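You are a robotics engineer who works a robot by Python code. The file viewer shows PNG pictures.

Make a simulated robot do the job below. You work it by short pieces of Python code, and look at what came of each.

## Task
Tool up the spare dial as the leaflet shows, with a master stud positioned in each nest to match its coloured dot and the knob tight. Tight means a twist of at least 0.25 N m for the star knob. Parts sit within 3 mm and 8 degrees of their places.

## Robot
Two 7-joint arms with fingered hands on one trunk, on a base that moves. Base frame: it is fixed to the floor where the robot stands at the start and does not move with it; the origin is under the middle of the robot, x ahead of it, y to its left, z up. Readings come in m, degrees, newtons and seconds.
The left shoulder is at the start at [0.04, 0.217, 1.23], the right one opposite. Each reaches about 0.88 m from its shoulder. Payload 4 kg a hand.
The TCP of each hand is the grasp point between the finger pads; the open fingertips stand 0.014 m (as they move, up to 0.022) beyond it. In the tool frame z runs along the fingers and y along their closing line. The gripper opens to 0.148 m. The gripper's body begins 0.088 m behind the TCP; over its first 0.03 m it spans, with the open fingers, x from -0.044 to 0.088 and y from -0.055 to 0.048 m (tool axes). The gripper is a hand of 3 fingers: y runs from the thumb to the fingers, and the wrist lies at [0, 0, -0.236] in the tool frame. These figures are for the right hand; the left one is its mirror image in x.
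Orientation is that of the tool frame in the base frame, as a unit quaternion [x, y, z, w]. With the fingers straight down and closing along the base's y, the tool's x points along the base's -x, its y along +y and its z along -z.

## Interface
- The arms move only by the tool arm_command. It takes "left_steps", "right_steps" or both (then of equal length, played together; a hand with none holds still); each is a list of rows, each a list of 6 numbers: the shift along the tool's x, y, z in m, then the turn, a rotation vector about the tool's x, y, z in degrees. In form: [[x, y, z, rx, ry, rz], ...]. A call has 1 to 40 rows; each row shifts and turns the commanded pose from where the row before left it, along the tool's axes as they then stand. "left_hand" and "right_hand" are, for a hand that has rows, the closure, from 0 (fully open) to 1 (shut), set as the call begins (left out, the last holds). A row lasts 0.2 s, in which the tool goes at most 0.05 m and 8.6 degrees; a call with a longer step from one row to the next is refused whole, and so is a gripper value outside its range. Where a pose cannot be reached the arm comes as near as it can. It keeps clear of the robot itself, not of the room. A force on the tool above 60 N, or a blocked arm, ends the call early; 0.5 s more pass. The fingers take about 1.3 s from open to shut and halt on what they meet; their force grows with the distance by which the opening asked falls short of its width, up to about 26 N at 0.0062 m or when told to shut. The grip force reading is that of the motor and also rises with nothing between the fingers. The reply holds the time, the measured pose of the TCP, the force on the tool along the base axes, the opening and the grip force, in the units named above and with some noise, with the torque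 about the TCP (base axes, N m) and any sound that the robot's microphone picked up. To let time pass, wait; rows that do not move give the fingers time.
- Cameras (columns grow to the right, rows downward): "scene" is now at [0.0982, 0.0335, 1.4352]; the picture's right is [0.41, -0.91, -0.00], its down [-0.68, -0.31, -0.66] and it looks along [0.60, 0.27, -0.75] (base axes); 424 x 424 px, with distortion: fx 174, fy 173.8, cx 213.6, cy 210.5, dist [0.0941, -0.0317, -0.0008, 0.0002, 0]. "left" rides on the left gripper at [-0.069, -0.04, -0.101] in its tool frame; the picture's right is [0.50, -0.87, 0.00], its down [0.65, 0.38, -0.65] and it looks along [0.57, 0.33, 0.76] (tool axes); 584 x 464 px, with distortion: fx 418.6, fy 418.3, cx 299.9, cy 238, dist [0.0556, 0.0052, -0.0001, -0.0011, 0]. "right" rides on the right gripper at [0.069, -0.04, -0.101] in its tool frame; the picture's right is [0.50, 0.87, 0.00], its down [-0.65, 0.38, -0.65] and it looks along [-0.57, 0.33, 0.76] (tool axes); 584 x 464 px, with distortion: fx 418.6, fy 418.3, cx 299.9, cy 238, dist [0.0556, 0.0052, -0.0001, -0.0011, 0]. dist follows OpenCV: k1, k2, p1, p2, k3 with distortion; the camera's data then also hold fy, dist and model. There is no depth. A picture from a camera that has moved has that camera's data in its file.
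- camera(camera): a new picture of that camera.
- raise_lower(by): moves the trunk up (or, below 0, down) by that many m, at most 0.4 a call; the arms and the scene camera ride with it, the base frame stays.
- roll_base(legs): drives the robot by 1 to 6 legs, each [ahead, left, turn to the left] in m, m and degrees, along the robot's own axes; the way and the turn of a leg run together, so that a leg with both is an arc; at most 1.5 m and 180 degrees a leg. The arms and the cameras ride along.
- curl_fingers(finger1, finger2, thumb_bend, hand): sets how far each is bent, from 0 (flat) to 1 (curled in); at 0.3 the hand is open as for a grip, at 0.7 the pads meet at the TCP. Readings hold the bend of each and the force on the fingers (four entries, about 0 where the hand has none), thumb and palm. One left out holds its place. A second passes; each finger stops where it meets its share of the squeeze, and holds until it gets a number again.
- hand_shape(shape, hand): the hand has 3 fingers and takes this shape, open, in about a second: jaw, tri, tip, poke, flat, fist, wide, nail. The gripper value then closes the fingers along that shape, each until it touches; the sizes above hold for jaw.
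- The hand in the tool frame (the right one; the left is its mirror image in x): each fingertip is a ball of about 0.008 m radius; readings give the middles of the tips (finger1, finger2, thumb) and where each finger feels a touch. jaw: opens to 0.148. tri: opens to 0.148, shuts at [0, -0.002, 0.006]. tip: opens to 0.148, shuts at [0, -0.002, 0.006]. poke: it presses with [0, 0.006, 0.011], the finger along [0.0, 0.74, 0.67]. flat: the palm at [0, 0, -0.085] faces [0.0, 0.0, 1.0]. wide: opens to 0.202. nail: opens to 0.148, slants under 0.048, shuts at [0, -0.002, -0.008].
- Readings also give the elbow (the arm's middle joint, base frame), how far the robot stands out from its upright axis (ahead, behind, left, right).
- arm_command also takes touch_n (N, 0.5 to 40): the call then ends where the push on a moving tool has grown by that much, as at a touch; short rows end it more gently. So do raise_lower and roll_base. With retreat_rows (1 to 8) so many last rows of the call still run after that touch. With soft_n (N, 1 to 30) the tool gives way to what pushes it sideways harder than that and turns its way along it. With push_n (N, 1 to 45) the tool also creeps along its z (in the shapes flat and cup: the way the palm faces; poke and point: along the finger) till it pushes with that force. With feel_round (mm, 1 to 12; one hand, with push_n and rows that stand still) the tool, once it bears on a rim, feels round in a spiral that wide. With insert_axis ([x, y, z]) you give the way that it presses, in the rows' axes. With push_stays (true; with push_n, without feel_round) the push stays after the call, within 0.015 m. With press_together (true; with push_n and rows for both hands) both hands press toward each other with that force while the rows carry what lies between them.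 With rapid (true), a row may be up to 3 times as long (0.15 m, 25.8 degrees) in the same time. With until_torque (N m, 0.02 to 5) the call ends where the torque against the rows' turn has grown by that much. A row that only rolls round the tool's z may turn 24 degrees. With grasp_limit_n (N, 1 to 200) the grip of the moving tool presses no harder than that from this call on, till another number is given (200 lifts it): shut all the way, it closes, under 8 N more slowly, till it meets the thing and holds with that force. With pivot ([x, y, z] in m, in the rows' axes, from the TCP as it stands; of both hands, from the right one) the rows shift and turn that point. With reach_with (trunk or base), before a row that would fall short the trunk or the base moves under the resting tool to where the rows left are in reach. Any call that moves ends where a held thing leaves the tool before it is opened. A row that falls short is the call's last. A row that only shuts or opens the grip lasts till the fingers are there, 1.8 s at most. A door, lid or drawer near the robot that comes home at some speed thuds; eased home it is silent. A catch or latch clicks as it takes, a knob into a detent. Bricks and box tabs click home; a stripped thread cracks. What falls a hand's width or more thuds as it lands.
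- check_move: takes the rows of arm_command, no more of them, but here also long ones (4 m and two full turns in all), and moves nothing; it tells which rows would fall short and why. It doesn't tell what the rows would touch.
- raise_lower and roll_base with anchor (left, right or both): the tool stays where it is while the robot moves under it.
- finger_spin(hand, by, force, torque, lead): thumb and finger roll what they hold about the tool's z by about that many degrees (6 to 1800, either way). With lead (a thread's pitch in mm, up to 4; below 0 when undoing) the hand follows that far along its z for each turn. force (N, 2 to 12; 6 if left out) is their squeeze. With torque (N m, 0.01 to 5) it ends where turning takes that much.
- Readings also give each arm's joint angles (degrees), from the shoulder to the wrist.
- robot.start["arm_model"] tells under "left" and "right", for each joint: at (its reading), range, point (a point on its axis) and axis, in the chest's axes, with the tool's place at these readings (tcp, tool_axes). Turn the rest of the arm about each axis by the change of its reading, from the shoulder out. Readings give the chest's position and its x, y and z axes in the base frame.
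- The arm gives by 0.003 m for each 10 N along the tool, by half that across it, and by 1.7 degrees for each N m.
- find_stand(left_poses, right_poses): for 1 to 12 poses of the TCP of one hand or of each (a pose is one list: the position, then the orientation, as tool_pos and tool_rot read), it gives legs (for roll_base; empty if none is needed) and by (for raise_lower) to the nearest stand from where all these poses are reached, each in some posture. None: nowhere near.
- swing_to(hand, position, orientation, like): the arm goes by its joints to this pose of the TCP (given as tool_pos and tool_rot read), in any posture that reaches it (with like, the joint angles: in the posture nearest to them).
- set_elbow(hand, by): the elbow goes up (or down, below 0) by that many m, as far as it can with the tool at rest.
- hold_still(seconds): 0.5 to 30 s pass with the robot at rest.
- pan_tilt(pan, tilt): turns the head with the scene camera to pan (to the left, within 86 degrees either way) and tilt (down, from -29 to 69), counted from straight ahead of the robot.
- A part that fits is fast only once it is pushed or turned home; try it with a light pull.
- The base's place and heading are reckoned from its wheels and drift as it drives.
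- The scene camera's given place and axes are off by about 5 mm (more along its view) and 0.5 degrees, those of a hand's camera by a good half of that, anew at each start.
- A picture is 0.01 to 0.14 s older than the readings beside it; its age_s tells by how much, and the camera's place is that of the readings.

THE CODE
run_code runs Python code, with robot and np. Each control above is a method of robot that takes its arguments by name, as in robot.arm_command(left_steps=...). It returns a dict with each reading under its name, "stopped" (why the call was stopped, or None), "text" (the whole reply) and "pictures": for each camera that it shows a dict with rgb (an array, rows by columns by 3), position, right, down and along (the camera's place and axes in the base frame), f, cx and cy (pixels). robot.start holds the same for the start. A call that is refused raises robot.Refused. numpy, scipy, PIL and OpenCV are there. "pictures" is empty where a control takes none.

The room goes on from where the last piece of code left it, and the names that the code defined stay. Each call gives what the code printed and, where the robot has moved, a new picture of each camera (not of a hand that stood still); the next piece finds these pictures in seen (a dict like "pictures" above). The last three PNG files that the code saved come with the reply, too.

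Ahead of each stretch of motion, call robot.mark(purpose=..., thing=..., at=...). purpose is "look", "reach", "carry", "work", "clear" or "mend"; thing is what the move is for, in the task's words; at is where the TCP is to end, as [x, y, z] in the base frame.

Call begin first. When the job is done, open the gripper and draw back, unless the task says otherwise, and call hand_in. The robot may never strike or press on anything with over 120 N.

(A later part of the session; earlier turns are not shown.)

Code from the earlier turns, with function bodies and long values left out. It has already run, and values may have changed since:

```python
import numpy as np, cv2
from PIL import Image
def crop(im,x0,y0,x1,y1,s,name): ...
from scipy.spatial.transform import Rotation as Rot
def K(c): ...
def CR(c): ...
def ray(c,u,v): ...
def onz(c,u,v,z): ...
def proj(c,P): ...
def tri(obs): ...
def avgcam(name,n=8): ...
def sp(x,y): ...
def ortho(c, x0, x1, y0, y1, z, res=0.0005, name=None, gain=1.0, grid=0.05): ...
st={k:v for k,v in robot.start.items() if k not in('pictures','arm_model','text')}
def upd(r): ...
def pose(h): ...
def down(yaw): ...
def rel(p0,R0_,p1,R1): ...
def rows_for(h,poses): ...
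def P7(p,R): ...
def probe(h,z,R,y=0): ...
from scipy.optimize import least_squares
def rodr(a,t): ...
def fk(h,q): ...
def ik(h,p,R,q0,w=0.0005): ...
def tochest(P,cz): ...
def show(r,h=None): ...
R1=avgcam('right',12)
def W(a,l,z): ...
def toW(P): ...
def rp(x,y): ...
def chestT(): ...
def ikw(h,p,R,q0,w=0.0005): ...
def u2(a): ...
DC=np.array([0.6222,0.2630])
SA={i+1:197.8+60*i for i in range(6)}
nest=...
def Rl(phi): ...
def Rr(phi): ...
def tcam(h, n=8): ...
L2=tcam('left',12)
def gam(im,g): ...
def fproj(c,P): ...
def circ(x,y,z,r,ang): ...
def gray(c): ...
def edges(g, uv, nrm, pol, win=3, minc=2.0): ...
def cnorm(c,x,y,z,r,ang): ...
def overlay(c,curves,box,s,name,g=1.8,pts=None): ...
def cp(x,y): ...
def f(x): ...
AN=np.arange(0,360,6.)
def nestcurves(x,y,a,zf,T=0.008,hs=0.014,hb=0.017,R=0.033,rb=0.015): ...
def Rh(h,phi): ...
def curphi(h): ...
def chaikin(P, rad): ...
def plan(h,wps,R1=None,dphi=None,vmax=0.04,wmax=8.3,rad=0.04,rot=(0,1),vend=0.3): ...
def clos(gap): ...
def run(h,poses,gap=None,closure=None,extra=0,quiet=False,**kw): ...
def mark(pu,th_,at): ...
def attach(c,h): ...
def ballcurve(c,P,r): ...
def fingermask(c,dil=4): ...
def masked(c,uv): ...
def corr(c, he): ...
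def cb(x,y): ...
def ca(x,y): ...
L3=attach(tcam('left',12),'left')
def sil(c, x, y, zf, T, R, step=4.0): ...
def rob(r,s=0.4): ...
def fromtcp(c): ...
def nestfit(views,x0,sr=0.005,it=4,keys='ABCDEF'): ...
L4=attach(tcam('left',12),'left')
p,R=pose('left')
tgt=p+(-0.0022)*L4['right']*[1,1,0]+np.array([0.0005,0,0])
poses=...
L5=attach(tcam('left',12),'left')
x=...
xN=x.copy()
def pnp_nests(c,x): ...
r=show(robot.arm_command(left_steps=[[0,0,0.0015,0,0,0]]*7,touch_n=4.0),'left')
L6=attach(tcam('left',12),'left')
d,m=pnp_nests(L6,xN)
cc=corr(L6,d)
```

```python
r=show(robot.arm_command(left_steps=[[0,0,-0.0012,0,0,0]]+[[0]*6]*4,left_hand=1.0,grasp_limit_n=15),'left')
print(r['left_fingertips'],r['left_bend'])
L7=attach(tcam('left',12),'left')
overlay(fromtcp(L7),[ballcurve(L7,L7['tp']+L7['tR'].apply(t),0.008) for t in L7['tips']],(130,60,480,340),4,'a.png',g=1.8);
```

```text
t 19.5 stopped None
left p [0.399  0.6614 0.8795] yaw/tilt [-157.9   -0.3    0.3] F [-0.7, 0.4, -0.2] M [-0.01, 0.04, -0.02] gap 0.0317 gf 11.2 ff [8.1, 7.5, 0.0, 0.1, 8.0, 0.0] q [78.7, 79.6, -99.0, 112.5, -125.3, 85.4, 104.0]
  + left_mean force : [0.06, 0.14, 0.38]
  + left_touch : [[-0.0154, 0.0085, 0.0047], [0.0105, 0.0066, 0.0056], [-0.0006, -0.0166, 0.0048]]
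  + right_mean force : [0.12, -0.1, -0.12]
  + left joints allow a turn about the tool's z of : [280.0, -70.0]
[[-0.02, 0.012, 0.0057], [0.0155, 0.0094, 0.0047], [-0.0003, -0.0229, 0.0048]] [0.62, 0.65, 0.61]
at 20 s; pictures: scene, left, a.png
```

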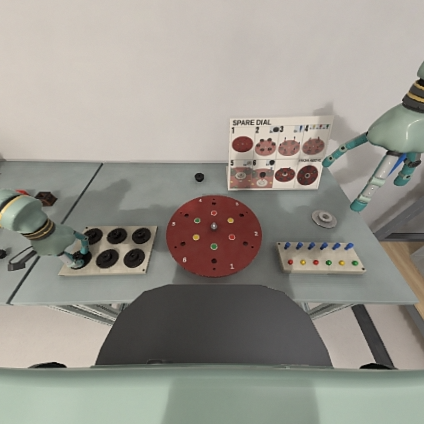

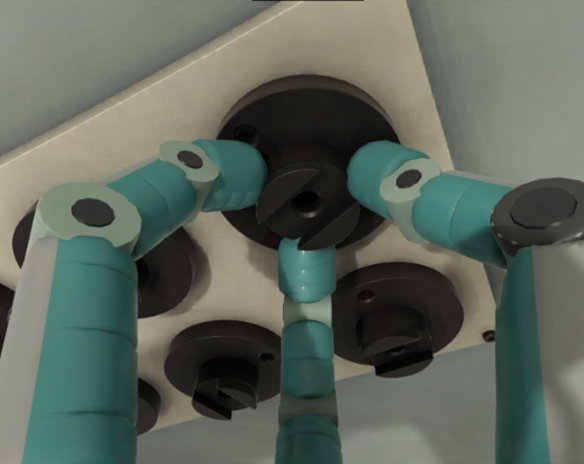

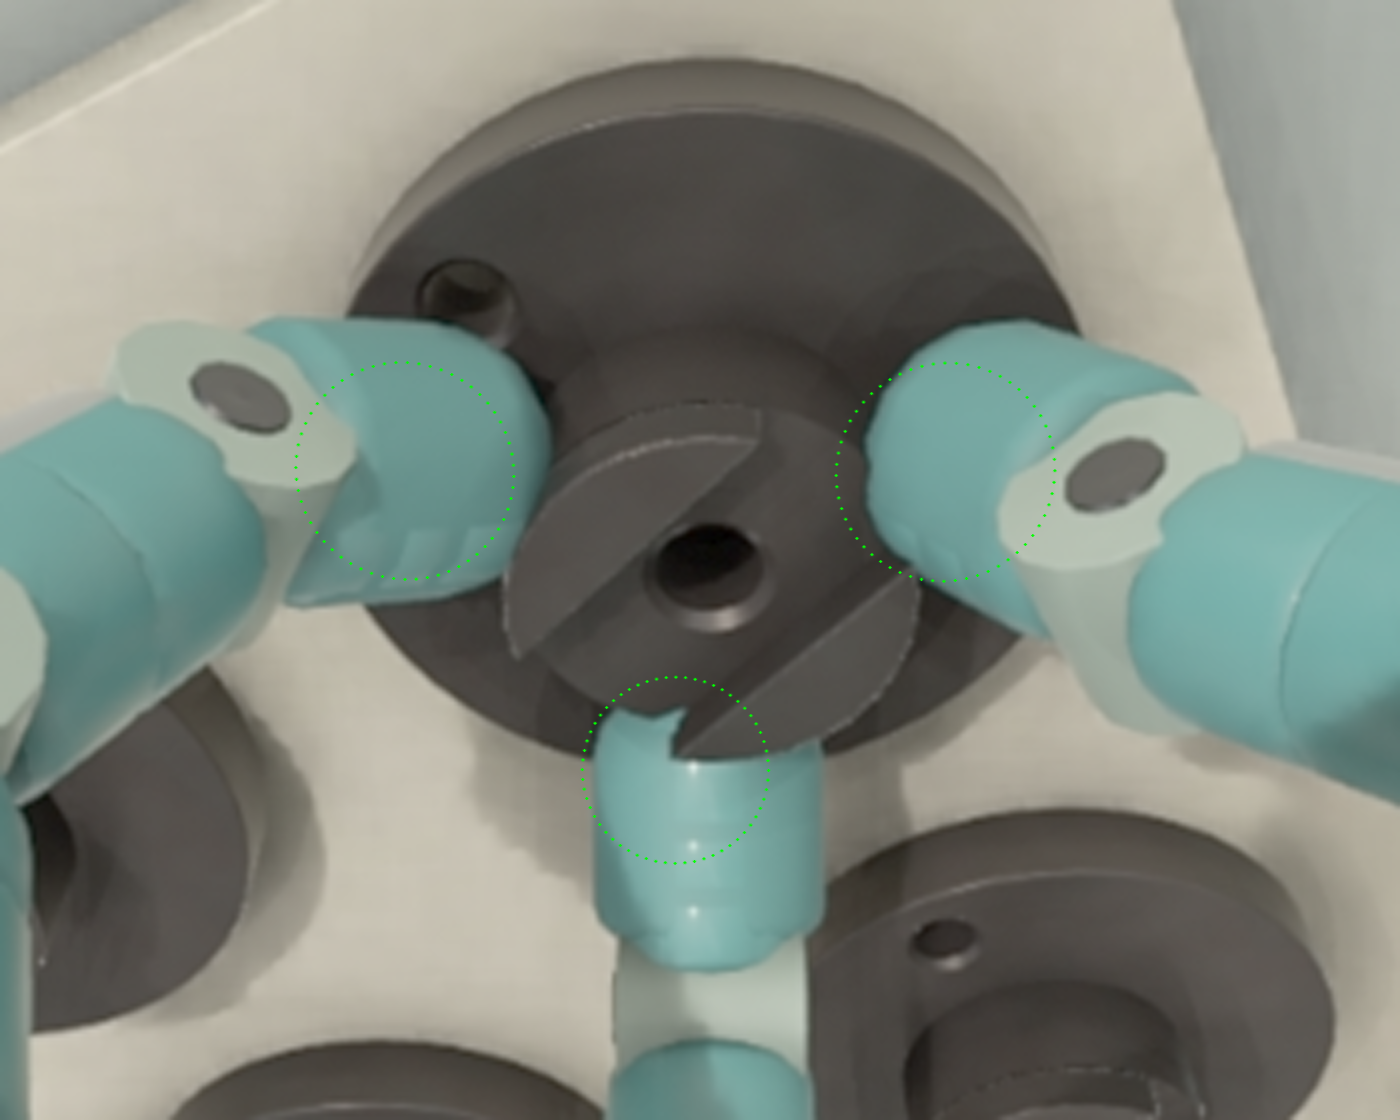

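```python
p,R=pose('left')
H={k:DC+0.123*u2(a) for k,a in SA.items()}
mark('carry','first nest to station 1',[*H[1],0.925])
poses=[(p+[0,0,z],R) for z in (0.004,0.011,0.02)]
st_b=dict(st);st['left_tool_pos']=list(poses[-1][0])
poses+=plan('left',[p+[0,0,0.125],[*H[1],1.005]],Rl(152.5),rad=0.09,rot=(0.15,1));st.update(st_b)
r=run('left',poses,extra=2)
print(r['left_fingertips'])
L8=attach(tcam('left',12),'left')
crop(gam(L8['rgbf'],1.6),0,0,584,464,2.4,'a.png')
```

```text
t 24.5 stopped None
left p [0.5049 0.2262 1.0076] yaw/tilt [-177.5    0.2   -0.2] F [0.8, -0.3, -3.6] M [-0.01, -0.02, 0.01] gap 0.0306 gf 14.8 ff [11.8, 11.0, 0.0, 0.0, 12.5, 0.0] q [88.8, 13.3, -85.7, 124.1, -126.8, 114.9, 147.0]
  + left_mean force : [-0.08, -0.26, -3.2]
  + left_touch : [[-0.0157, 0.0098, 0.004], [0.0107, 0.0058, 0.0041], [-0.0005, -0.0175, 0.004]]
  + right_mean force : [0.01, 0.36, -0.01]
  + left joints allow a turn about the tool's z of : [330.0, -50.0]
[[-0.0194, 0.0106, 0.0055], [0.0151, 0.0089, 0.0053], [0.0004, -0.0216, 0.0043]]
at 24 s; pictures: scene, left, a.png
```

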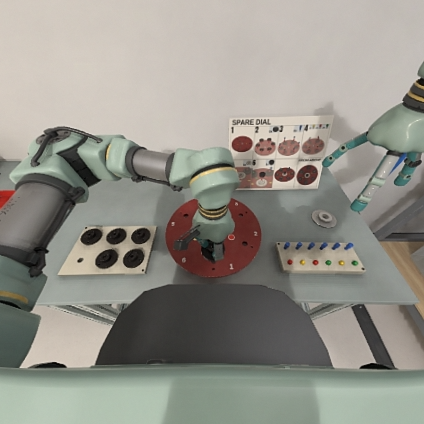

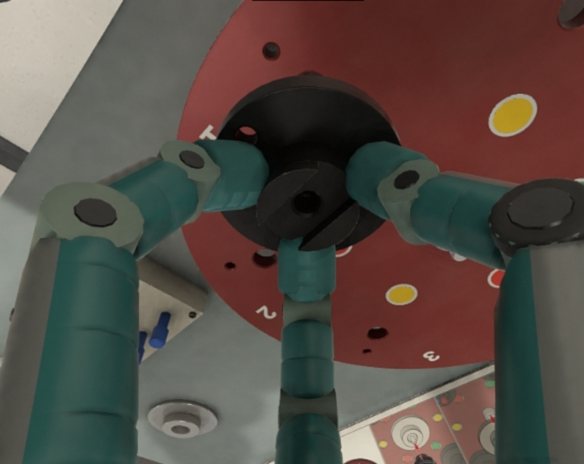

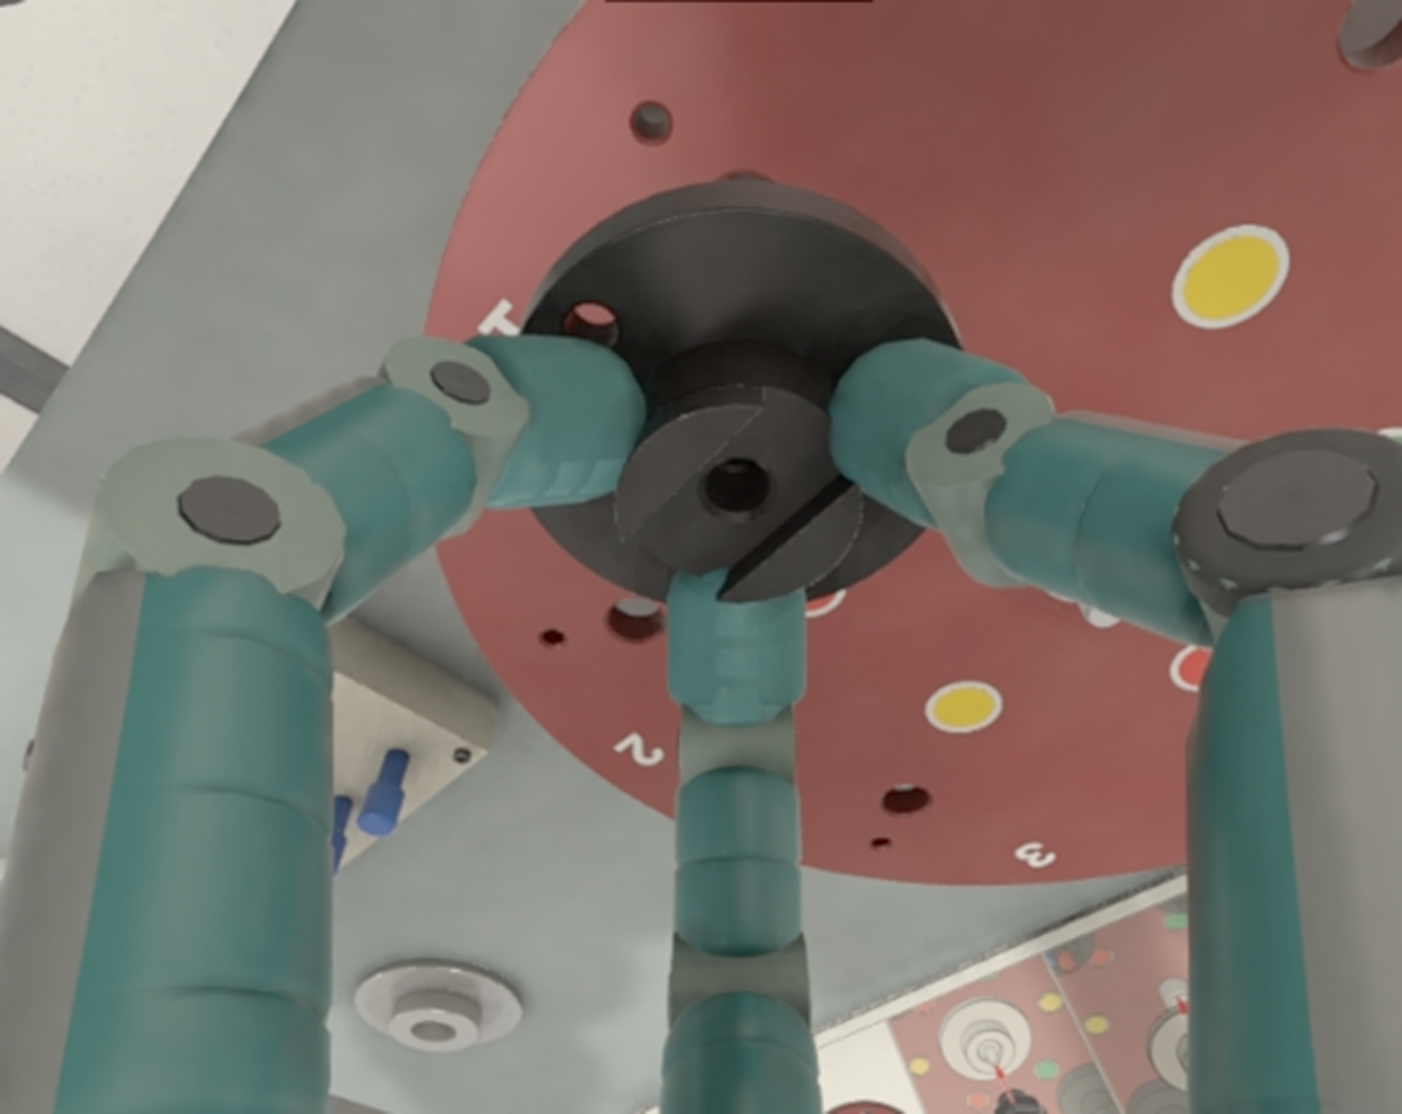

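```python
def tile(items,s,name,g=1.6,n=4):
    ims=[]
    for c,u,v,w in items:
        im=cv2.getRectSubPix(np.asarray(c.get('rgbf',c['rgb']),np.float32),(2*w,2*w),(float(u),float(v)))
        ims.append(cv2.resize(gam(im,g),(s,s),interpolation=cv2.INTER_CUBIC))
    while len(ims)%n: ims.append(np.zeros_like(ims[0]))
    Image.fromarray(np.vstack([np.hstack(ims[i:i+n]) for i in range(0,len(ims),n)])).save(name)
tile([(L8,271,51,18),(L8,264,257,18),(L8,230,265,18),(L8,377,333,18),(R1,518,125,18),(R1,511,102,18),(R1,428,217,18),(L8,566,18,18),(L8,512,115,30),(L8,401,294,30),(L8,246,135,18),(L8,306,202,18)],340,'a.png')
crop(gam(L8['rgbf']*3,1.2),200,60,420,265,6,'b.png')
```

```text
at 24 s; pictures: a.png, b.png
```

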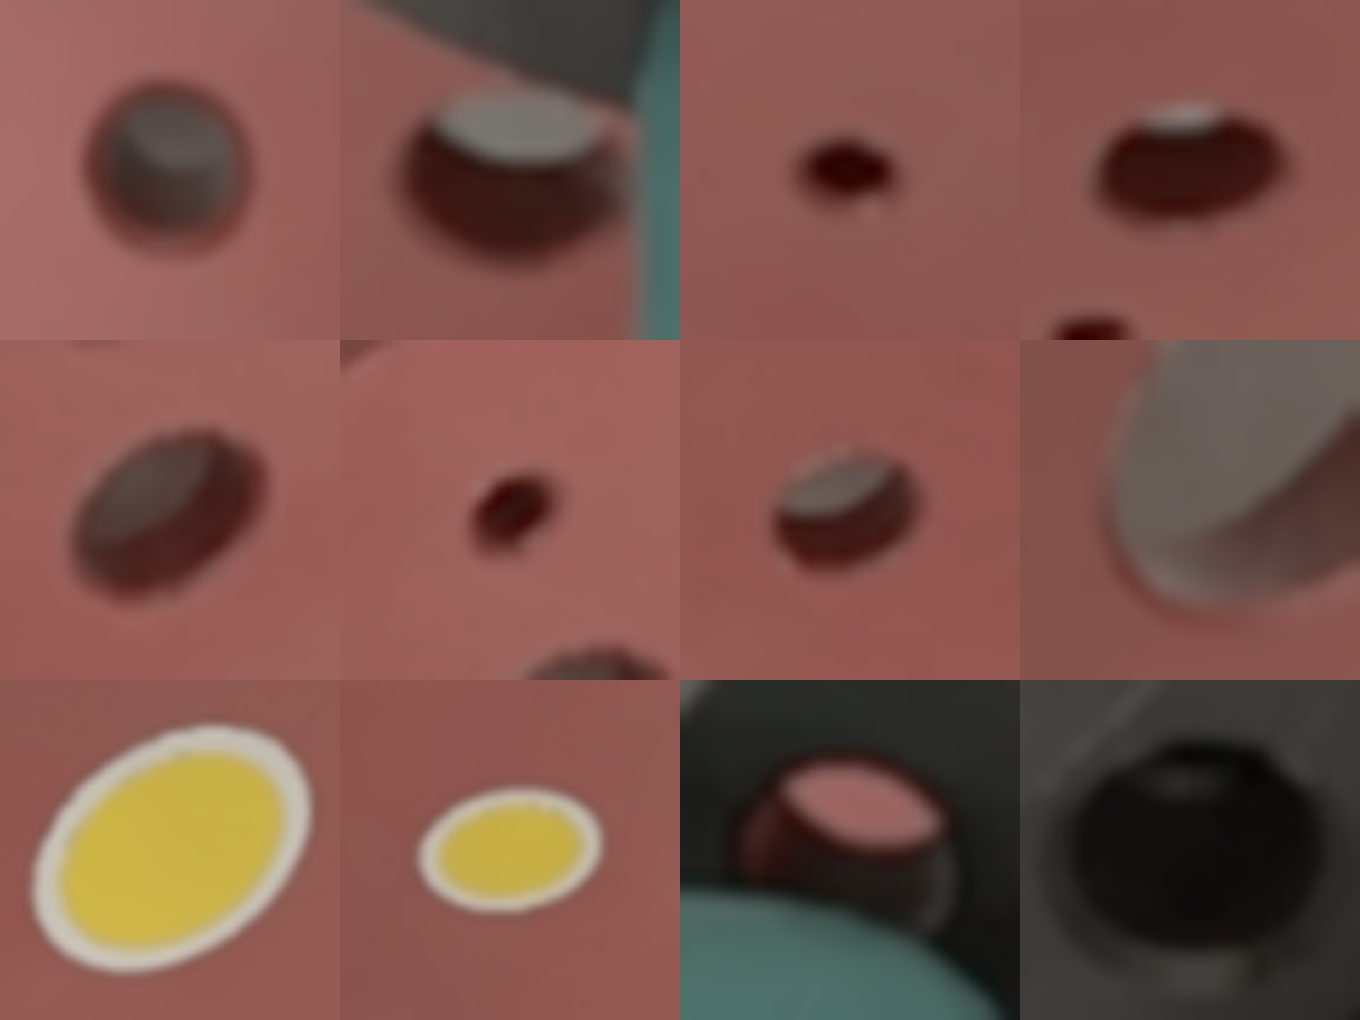

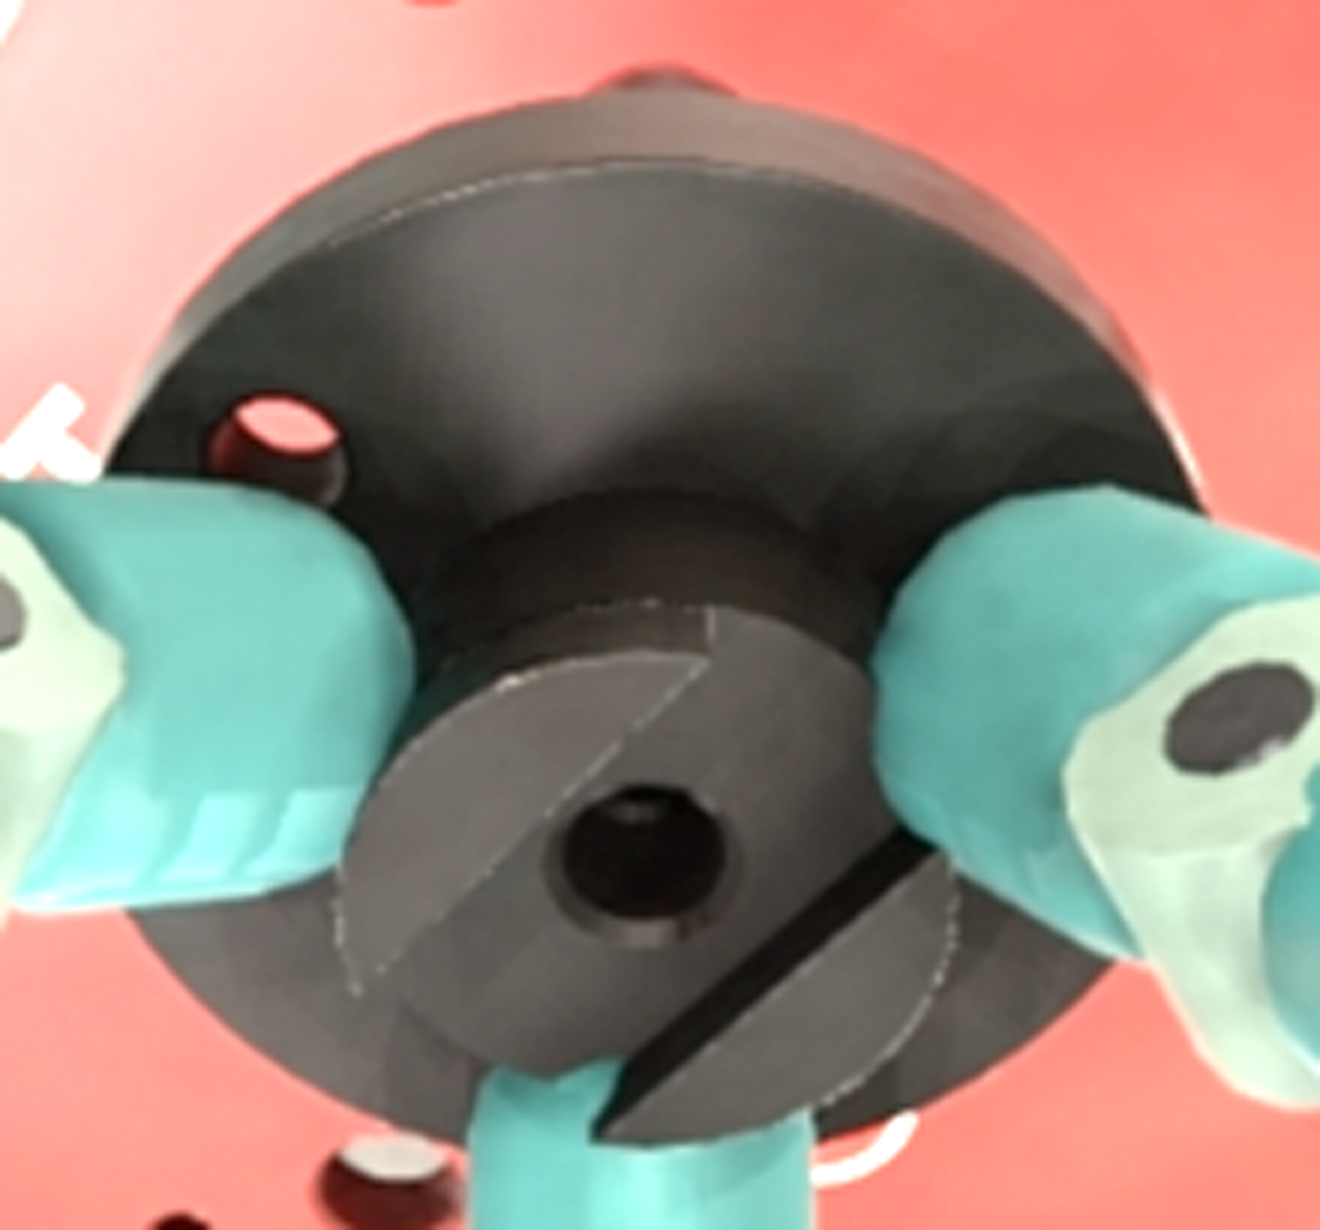

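```python
def chan(c,w):
    key='ch'+str(w)
    if key not in c: c[key]=np.asarray(c.get('rgbf',c['rgb']),float)@np.array(w,float)
    return c[key]
def redmask(c,uv):
    im=cv2.blur(np.asarray(c['rgb'],np.float32),(3,3));u=np.clip(uv[:,0].round().astype(int),0,im.shape[1]-1);v=np.clip(uv[:,1].round().astype(int),0,im.shape[0]-1)
    p=im[v,u];return (p[:,0]>1.45*p[:,1])&(p[:,0]>1.45*p[:,2])&(p[:,0]>35)
# dial geometry: Rd, rdot, Rh, rh, Rp, rp, Rrim
DG=np.array([0.0725,0.0125,0.1235,0.009,0.149,0.0042,0.170])
def dialfeats(D,G):
    cx,cy,z,a=D;Fs=[]
    for i in range(6):
        u=u2(a+60*i)
        Fs.append(('dot',i,cx+G[0]*u[0],cy+G[0]*u[1],z,G[1]));Fs.append(('hole',i,cx+G[2]*u[0],cy+G[2]*u[1],z-0.0005,G[3]));Fs.append(('pin',i,cx+G[4]*u[0],cy+G[4]*u[1],z-0.0005,G[5]))
    Fs.append(('rim',0,cx,cy,z,G[6]));return Fs
def dialobs(c,cc,D,G,win,skip=()):
    O=[]
    for j,(ty,i,x,y,z,r) in enumerate(dialfeats(D,G)):
        if (ty,i) in skip: continue
        ang=np.arange(0,360,{'dot':10.,'hole':15.,'pin':30.,'rim':2.}[ty])
        q=(circ(x,y,z,r,ang)-cc['position'])@CR(cc);ang=ang[(q[:,2]>0.03)&(np.hypot(q[:,0],q[:,1])<1.3*q[:,2])]
        if ty=='rim' and len(ang):
            _,near=sil(cc,x,y,z,0,r,2.);ang=ang[~near[(ang/2).round().astype(int)]]
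        if len(ang)==0: continue
        uv,n=cnorm(cc,x,y,z,r,ang)
        if ty=='dot': e,ok,b=edges(chan(c,(0,0.5,0.5)),uv,n,-1,win,15);ok&=redmask(c,e+3.5*n)
        elif ty=='rim': e,ok,b=edges(chan(c,(0,0.5,0.5)),uv,n,1,win,10);ok&=redmask(c,e-3.5*n)
        else: e,ok,b=edges(chan(c,(1,0,0)),uv,n,1,min(win,3),6);ok&=redmask(c,e+3*n)
        ok&=~masked(c,e)
        if ok.sum()>=4: O.append((j,ang[ok],e[ok],n[ok],{'dot':1,'rim':0.7,'hole':0.4,'pin':0.4}[ty]))
    return O
def dialres(cc,D,G,O):
    Fs=dialfeats(D,G)
    P=np.concatenate([circ(*Fs[j][2:],a) for j,a,e,n,w in O]);e=np.concatenate([o[2] for o in O]);n=np.concatenate([o[3] for o in O]);w=np.concatenate([np.full(len(o[1]),o[4]) for o in O])
    return rob(((fproj(cc,P)-e)*n).sum(1))*w
def dialcurves(D,G): return [circ(*f[2:],AN if f[0]!='rim' else np.arange(0,360,1.)) for f in dialfeats(D,G)]
# first guess of each view from clicked centres
def seedpose(c,pts,D,G):
    Fs={(f[0],f[1]):f for f in dialfeats(D,G)};P=np.array([Fs[k][2:5] for k in pts]);uv=np.array(list(pts.values()),float)
    s=least_squares(lambda d:np.r_[(fproj(corr(c,d),P)-uv).ravel(),d[3:]/0.002],np.zeros(6),x_scale=0.001);return s.x,np.abs(s.fun).max()
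D0=np.array([0.6222,0.263,0.903,197.8])
dL,e1=seedpose(L8,{('pin',0):(271,51),('hole',1):(264,257),('pin',1):(230,265),('hole',2):(377,333),('dot',5):(512,115),('dot',2):(401,294)},D0,DG)
dR,e2=seedpose(R1,{('hole',1):(517.7,125.6),('pin',1):(511.3,102.3),('hole',2):(427.7,217.3),('dot',1):(528.7,166.3),('dot',2):(474.3,217.3),('dot',3):(491.7,259),('hole',3):(460.7,284)},D0,DG)
print(dL*1000,e1,dR*1000,e2)
def dialBA(views,ds,D,G,it=4,fixscale=2):
    x=np.r_[G,np.concatenate(ds)]
    for k in range(it):
        Os=[dialobs(c,corr(c,x[7+6*i:13+6*i]),D,x[:7],4 if k<2 else 2) for i,c in enumerate(views)]
        def f(x):
            res=[dialres(corr(c,x[7+6*i:13+6*i]),D,x[:7],Os[i]) for i,c in enumerate(views)]
            res+=[[(x[fixscale]-G[fixscale])/1e-6]]+[x[10+6*i:13+6*i]/0.02 for i in range(len(views))]
            return np.concatenate(res)
        s=least_squares(f,x,x_scale=0.001);x=s.x
    return x[:7],x[7:].reshape(-1,6),np.median(np.abs(s.fun)),Os
G,ds,m,Os=dialBA([L8,R1],[dL,dR],D0,DG);print(G,m)
for c,d in zip([L8,R1],ds): print((corr(c,d)['position']-c['position'])*1000,np.degrees(CR(c)@d[3:]))
overlay(corr(L8,ds[0]),dialcurves(D0,G),(150,0,584,400),3,'a.png',pts=np.concatenate([o[2] for o in Os[0]]));
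overlay(corr(R1,ds[1]),dialcurves(D0,G),(370,40,584,330),4,'b.png',pts=np.concatenate([o[2] for o in Os[1]]));
```

```text
[-5.2075  5.0441 -8.0896 -0.2965 -2.4486  4.0452] 2.0226067606504214 [ -4.9869   0.5915 -15.1509   1.0309  -1.284    1.587 ] 1.359236641562859
[0.0727 0.0117 0.1235 0.0084 0.1492 0.0035 0.1712] 0.10519307587944315
[-3.8633 -1.3242  7.541 ] [-0.2068 -0.3238 -0.827 ]
[-4.8996 -8.8929 10.7242] [-0.0665  0.212  -0.739 ]
at 24 s; pictures: a.png, b.png
```

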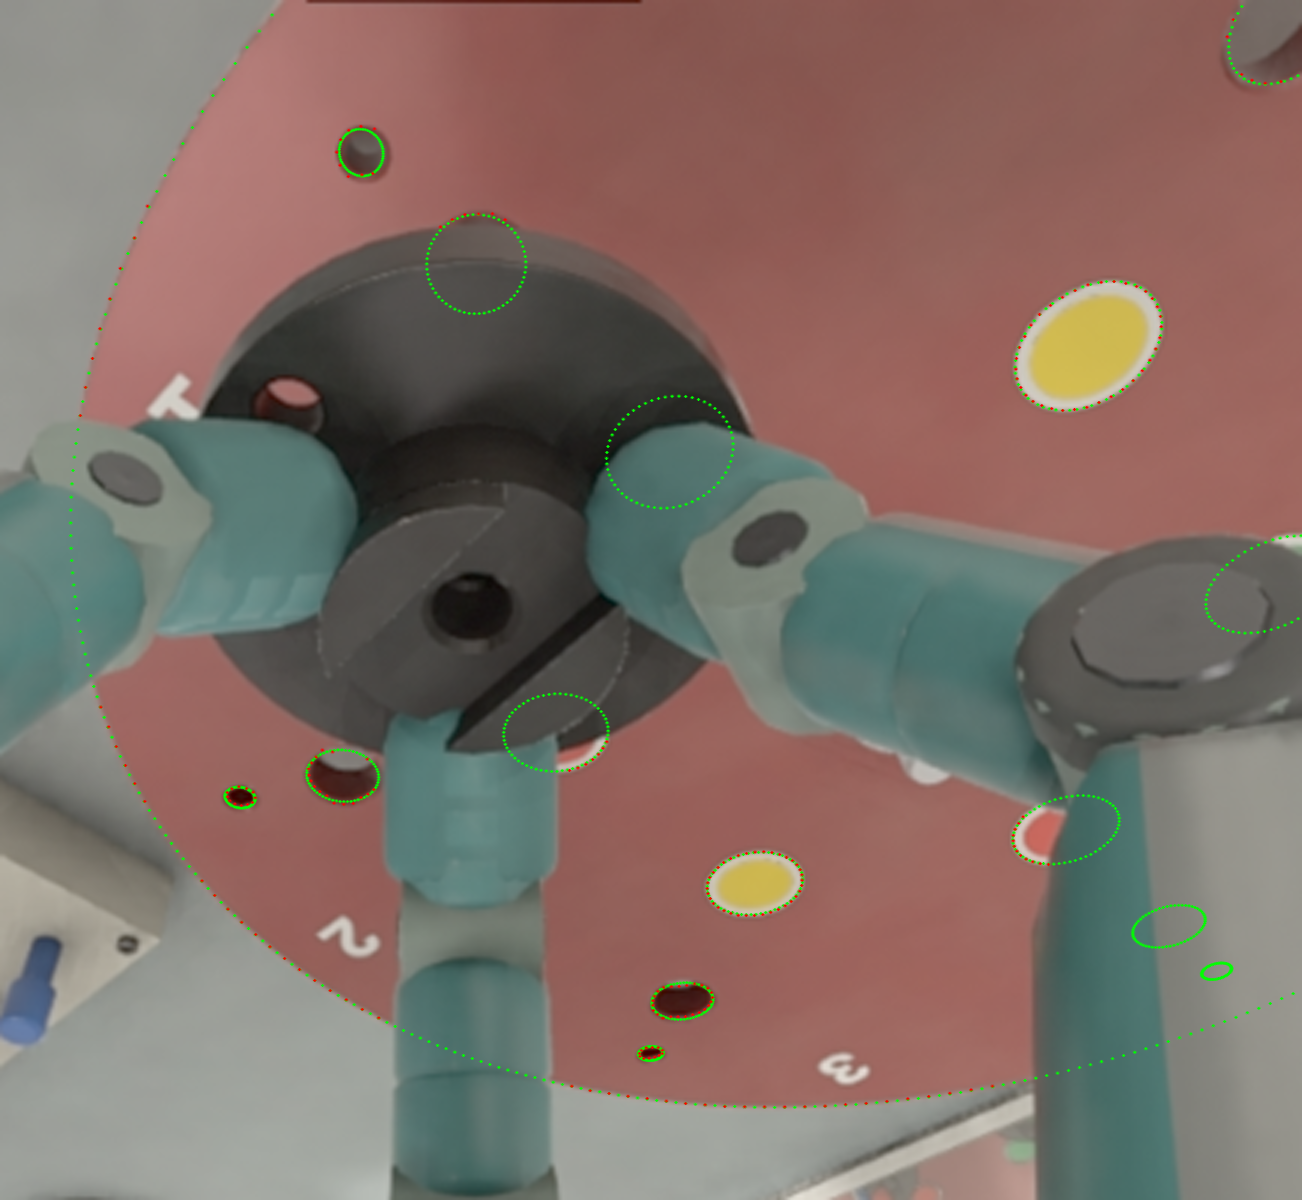

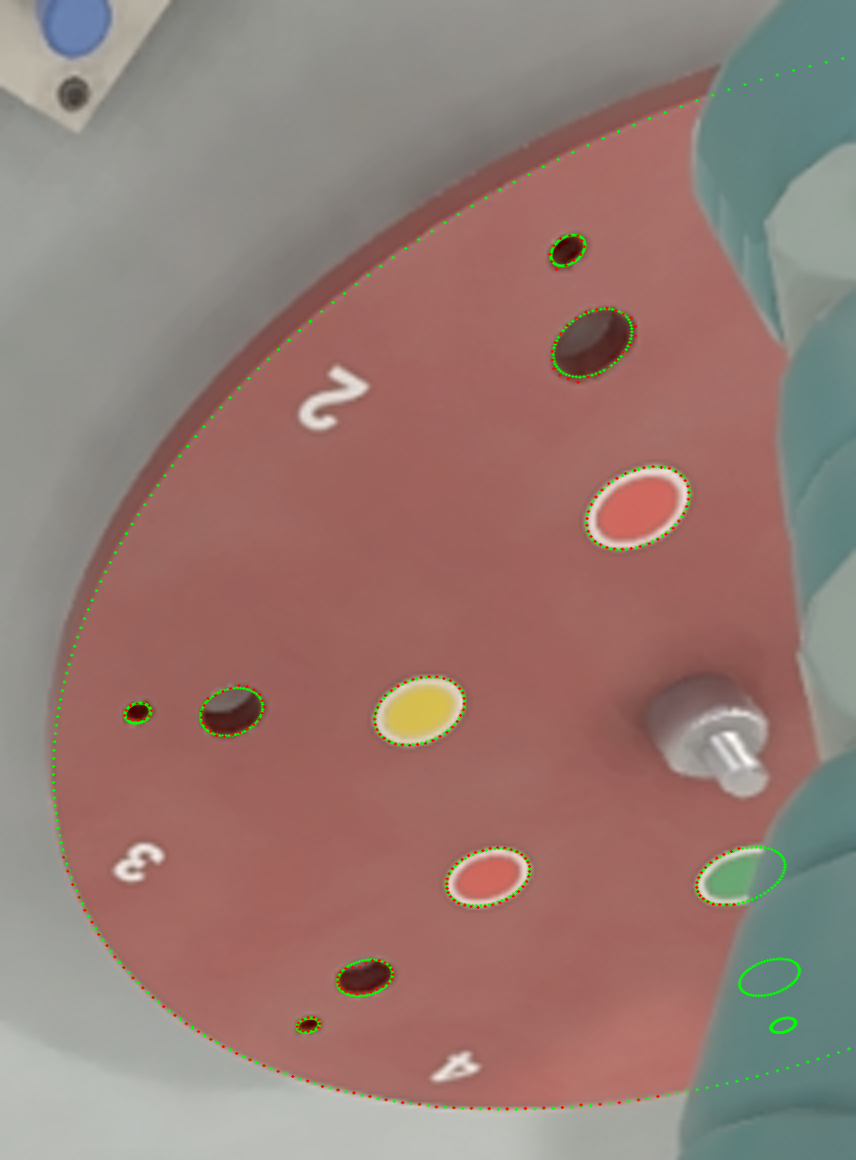

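```python
DG=G.copy()
# nest frame: z=0 flange top, pin hole on +x.  NG: R,T,Dp,rp,rb,hb,w,hs,rc
NG=np.array([0.033,0.0091,0.0261,0.0042,0.0157,0.0172,0.0075,0.0115,0.0048])
def nestpts(name,t,N):
    R,T,Dp,rp,rb,hb,w,hs,rc=N
    if name=='top': return circ(0,0,0,R,t)
    if name=='bot': return circ(0,0,-T,R,t)
    if name=='pin': return circ(Dp,0,0,rp,t)
    if name=='boss': return circ(0,0,hb,rb,t)
    if name=='floor': return circ(0,0,hs,rb,t)
    if name=='cen': return circ(0,0,hs,rc,t)
    L=np.sqrt(rb*rb-w*w)
    if name in('s+','s-'): return np.stack([np.full(len(t),w if name=='s+' else -w),t/100*L,np.full(len(t),hb)],1)
    if name in('f+','f-'): return np.stack([np.full(len(t),w if name=='f+' else -w),t/100*L,np.full(len(t),hs)],1)
def occl(P,cam,N):
    # is the line from P to the camera blocked by the boss or its two jaws
    R,T,Dp,rp,rb,hb,w,hs,rc=N;out=np.zeros(len(P),bool)
    for z in np.linspace(0.0005,hb-0.0002,14):
        s=(z-P[:,2])/(cam[2]-P[:,2]);Q=P+(cam-P)*s[:,None];ins=(np.hypot(Q[:,0],Q[:,1])<rb+0.0006)&(z>P[:,2]+0.0009)
        if z>hs: ins&=np.abs(Q[:,0])>w-0.0006
        out|=ins
    return out
def nestsamples(cam,N):
    R,T,Dp,rp,rb,hb,w,hs,rc=N;az=np.degrees(np.arctan2(cam[1],cam[0]));D=np.hypot(cam[0],cam[1]);S=[]
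    a=np.arange(0,360,3.);cs=np.cos(np.radians(a-az));near=cs>R/D
    S.append(('bot',a[near],1,1.));S.append(('top',a[~near],1,1.));S.append(('top',a[cs>(1+R/D)/2],0,0.3))
    S.append(('pin',np.arange(0,360,12.),0,0.5));S.append(('cen',np.arange(0,360,12.),0,0.4))
    a=np.arange(0,360,5.);S.append(('boss',a[np.abs(np.cos(np.radians(a)))>w/rb+0.08],0,0.5))
    t=np.arange(-85,86,7.);S+=[('s+',t,0,0.5),('s-',t,0,0.5)]
    if cam[0]>0.025: S.append(('f-',t,0,0.4))
    if cam[0]<-0.025: S.append(('f+',t,0,0.4))
    return [(n,t[~occl(nestpts(n,t,N),cam,N)] if n not in('f+','f-') else t,p,wt) for n,t,p,wt in S if len(t)]
def nestobs(c,cc,Rn,tn,N,win,silch=None):
    cam=Rn.T@(cc['position']-tn);O=[]
    for name,t,pol,wt in nestsamples(cam,N):
        if len(t)==0: continue
        uv=fproj(cc,nestpts(name,t,N)@Rn.T+tn);tg=fproj(cc,nestpts(name,t+0.5,N)@Rn.T+tn)-uv;tg/=np.linalg.norm(tg,axis=1)[:,None];n=np.stack([tg[:,1],-tg[:,0]],1)
        if pol:
            o=uv-fproj(cc,tn+Rn@np.array([0,0,-N[1]/2]));n*=np.sign((n*o).sum(1))[:,None]
            e,ok,b=edges(chan(c,(1,0,0)),uv,n,1,win,8)
        else:
            if 'lg' not in c: c['lg']=40*np.log(gray(c)+6)
            e,ok,b=edges(c['lg'],uv,n,0,min(win,2.5),1.5)
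        ok&=~masked(c,e)
        if ok.sum()>=3: O.append((name,t[ok],e[ok],n[ok],wt))
    return O
def nestres(cc,Rn,tn,N,O):
    P=np.concatenate([nestpts(o[0],o[1],N) for o in O])@Rn.T+tn;e=np.concatenate([o[2] for o in O]);n=np.concatenate([o[3] for o in O]);w=np.concatenate([np.full(len(o[1]),o[4]) for o in O])
    return rob(((fproj(cc,P)-e)*n).sum(1),0.3)*w
def Rz(a): return Rot.from_euler('z',a,degrees=True).as_matrix()
def nestcv(cc,Rn,tn,N): return [nestpts(n,t,N)@Rn.T+tn for n,t,p,w in nestsamples(Rn.T@(cc['position']-tn),N) if len(t)]
TV=[]
for c in (L2,L3,L4,L5):
    d,m=pnp_nests(c,xN);TV.append((c,corr(c,d)))
use=[(0,i) for i in range(6)]+[(1,0),(1,3),(2,0),(2,3),(3,0),(3,3),(3,4)]
x=np.r_[NG,[nest[k][2]/1000 for k in 'ABCDEF']]
for it in range(4):
    Os=[nestobs(TV[v][0],TV[v][1],Rz(x[9+i]*1000),np.r_[xN[3+2*i:5+2*i],xN[0]],x[:9],3 if it<2 else 1.5) for v,i in use]
    s=least_squares(lambda x:np.concatenate([nestres(TV[v][1],Rz(x[9+i]*1000),np.r_[xN[3+2*i:5+2*i],xN[0]],x[:9],O) for (v,i),O in zip(use,Os)]),x,x_scale=0.001);x=s.x
print(x[:9]*1000,x[9:]*1000,np.median(np.abs(s.fun)))
NG=x[:9].copy();NA=dict(zip('ABCDEF',x[9:]*1000))
overlay(TV[2][1],nestcv(TV[2][1],Rz(NA['A']),np.r_[xN[3:5],xN[0]],NG),(205,50,400,240),6,'a.png',g=2.2,pts=np.concatenate([o[2] for o in Os[8]]));
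```

```text
[33.0171  9.1471 26.1354  3.3276 16.1474 16.8586  7.8922 12.3726  3.9501] [218.176  163.6402 268.4598 203.4384 118.5099 238.3487] 0.1383786051820956
at 24 s; pictures: a.png
```

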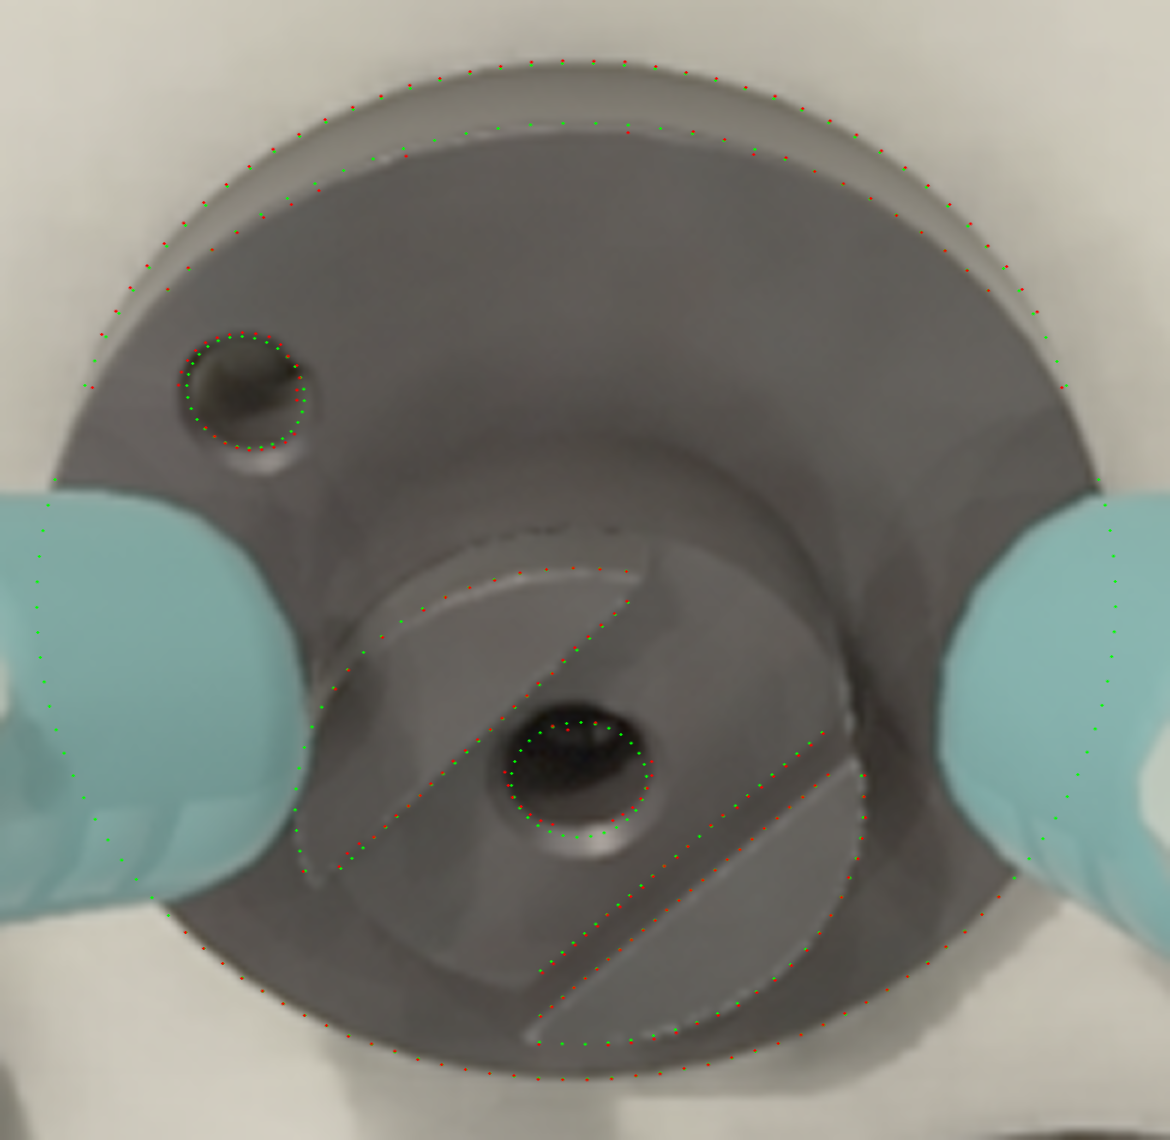

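```python
CH=0.001
_np0=nestpts
def nestpts(name,t,N):
    R,T,Dp,rp,rb,hb,w,hs,rc=N
    if name=='pin': return circ(Dp,0,-CH,rp,t)
    if name=='pino': return circ(Dp,0,0,rp+CH,t)
    if name=='cen': return circ(0,0,hs-CH,rc,t)
    if name=='ceno': return circ(0,0,hs,rc+CH,t)
    return _np0(name,t,N)
def nestsamples(cam,N):
    R,T,Dp,rp,rb,hb,w,hs,rc=N;az=np.degrees(np.arctan2(cam[1],cam[0]));D=np.hypot(cam[0],cam[1]);S=[]
    a=np.arange(0,360,3.);cs=np.cos(np.radians(a-az));near=cs>R/D
    S.append(('bot',a[near],1,1.));S.append(('top',a[~near],1,1.))
    a=np.arange(0,360,10.);cs=np.cos(np.radians(a-np.degrees(np.arctan2(cam[1],cam[0]-Dp))));S+=[('pin',a[cs<0.2],0,0.4),('pino',a[cs>0.8],0,0.3)]
    cs=np.cos(np.radians(a-az));S+=[('cen',a[cs<0.2],0,0.5),('ceno',a[cs>0.8],0,0.3)]
    a=np.arange(0,360,5.);S.append(('boss',a[np.abs(np.cos(np.radians(a)))>w/rb+0.08],0,0.5))
    t=np.arange(-85,86,7.);S+=[('s+',t,0,0.5),('s-',t,0,0.5)]
    if cam[0]>0.025: S.append(('f-',t,0,0.4))
    if cam[0]<-0.025: S.append(('f+',t,0,0.4))
    out=[]
    for n,t,p,wt in S:
        if len(t)==0: continue
        P=nestpts(n,t,N)
        if n in('cen','ceno'): P[:,2]=hs
        out.append((n,t if n in('f+','f-') else t[~occl(P,cam,N)],p,wt))
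    return out
x=np.r_[NG,[NA[k]/1000 for k in 'ABCDEF']]
for it in range(4):
    Os=[nestobs(TV[v][0],TV[v][1],Rz(x[9+i]*1000),np.r_[xN[3+2*i:5+2*i],xN[0]],x[:9],2.5 if it<2 else 1.5) for v,i in use]
    s=least_squares(lambda x:np.concatenate([nestres(TV[v][1],Rz(x[9+i]*1000),np.r_[xN[3+2*i:5+2*i],xN[0]],x[:9],O) for (v,i),O in zip(use,Os)]),x,x_scale=0.001);x=s.x
print(x[:9]*1000,x[9:]*1000,np.median(np.abs(s.fun)))
NG=x[:9].copy();NA=dict(zip('ABCDEF',x[9:]*1000))
sc=0.026/NG[2];print('nest scale',sc);NGs=NG*sc
DGs=DG*0.125/DG[2];print(DGs)
def fitnest(c,cc,Rn,tn,N,tilt=0.02,wins=(5,3,2,1.5)):
    for w in wins:
        O=nestobs(c,cc,Rn,tn,N,w)
        def f(d): return np.r_[nestres(cc,Rot.from_rotvec(d[3:]).as_matrix()@Rn,tn+d[:3],N,O),d[3:5]/tilt]
        s=least_squares(f,np.zeros(6),x_scale=0.001);Rn=Rot.from_rotvec(s.x[3:]).as_matrix()@Rn;tn=tn+s.x[:3]
    return Rn,tn,np.median(np.abs(s.fun)),O
def ang3(Rn): return np.degrees(np.arctan2(Rn[1,0],Rn[0,0]))%360,np.degrees(Rn[:2,2]).round(2)
c7=fromtcp(L7);d,m=pnp_nests(L7,xN);cc=corr(L7,d)
Rn,tn,m,O=fitnest(L7,cc,Rz(NA['A']),np.r_[xN[3:5],xN[0]],NGs);print('L7',ang3(Rn),tn,m)
Rc7,tc7=CR(cc).T@Rn,CR(cc).T@(tn-cc['position'])
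print('in tool (nominal mount)',c7['Rt'].T@(c7['position']+CR(c7)@tc7-c7['tp']))
D0=np.array([0.6222,0.263,0.903,198.6])
def fitdial(c,D,G,d0=None,wins=(5,3,2,1.5),skip=(),sr=0.01):
    d=np.zeros(6) if d0 is None else np.array(d0)
    for w in wins:
        O=dialobs(c,corr(c,d),D,G,w,skip)
        s=least_squares(lambda d:np.r_[dialres(corr(c,d),D,G,O),d[3:]/sr],d,x_scale=0.001);d=s.x
    J=s.jac;cov=np.linalg.inv(J.T@J)*0.2**2
    return d,np.median(np.abs(s.fun)),O,cov
d8,e=seedpose(L8,{('pin',0):(271,51),('hole',1):(264,257),('pin',1):(230,265),('hole',2):(377,333),('dot',5):(512,115),('dot',2):(401,294)},D0,DGs)
d8,m,O,cov=fitdial(L8,D0,DGs,d8);cc=corr(L8,d8);print('cam',cc['position'],cc['position']-fromtcp(L8)['position'],np.degrees(CR(L8)@d8[3:]),m)
Rn,tn,m,O=fitnest(L8,cc,CR(cc)@Rc7,cc['position']+CR(cc)@tc7,NGs);print('L8',ang3(Rn),tn,m,'hole',D0[:2]+0.125*u2(D0[3]))
c8=fromtcp(L8);print('in tool (nominal mount)',c8['Rt'].T@(c8['position']+CR(c8)@CR(cc).T@(tn-cc['position'])-c8['tp']))
overlay(cc,nestcv(cc,Rn,tn,NGs),(200,60,420,265),6,'a.png',g=2.4,pts=np.concatenate([o[2] for o in O]));
```

```text
[33.0226  9.1388 25.4614  3.3191 16.1556 16.8615  7.8907 12.3816  4.03  ] [218.5615 164.2956 268.334  203.8305 117.8051 237.7896] 0.1299383399283372
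nest scale 1.0211543464721724
[0.0736 0.0119 0.125  0.0085 0.151  0.0035 0.1733]
L7 (np.float64(219.24391071536843), array([ 0.61, -0.05])) [0.3988 0.6656 0.856 ] 0.07100449171272605
in tool (nominal mount) [ 0.002  -0.0015  0.0217]
cam [0.4279 0.2597 1.1159] [-0.0069 -0.004   0.0071] [-0.2    -0.3167 -0.0263] 0.1359030844410535
L8 (np.float64(201.26925193060097), array([-0.5 ,  0.84])) [0.5008 0.2232 0.9936] 0.09712641411600922 hole [0.5037 0.2231]
in tool (nominal mount) [ 0.0024 -0.0015  0.0216]
at 24 s; pictures: a.png
```

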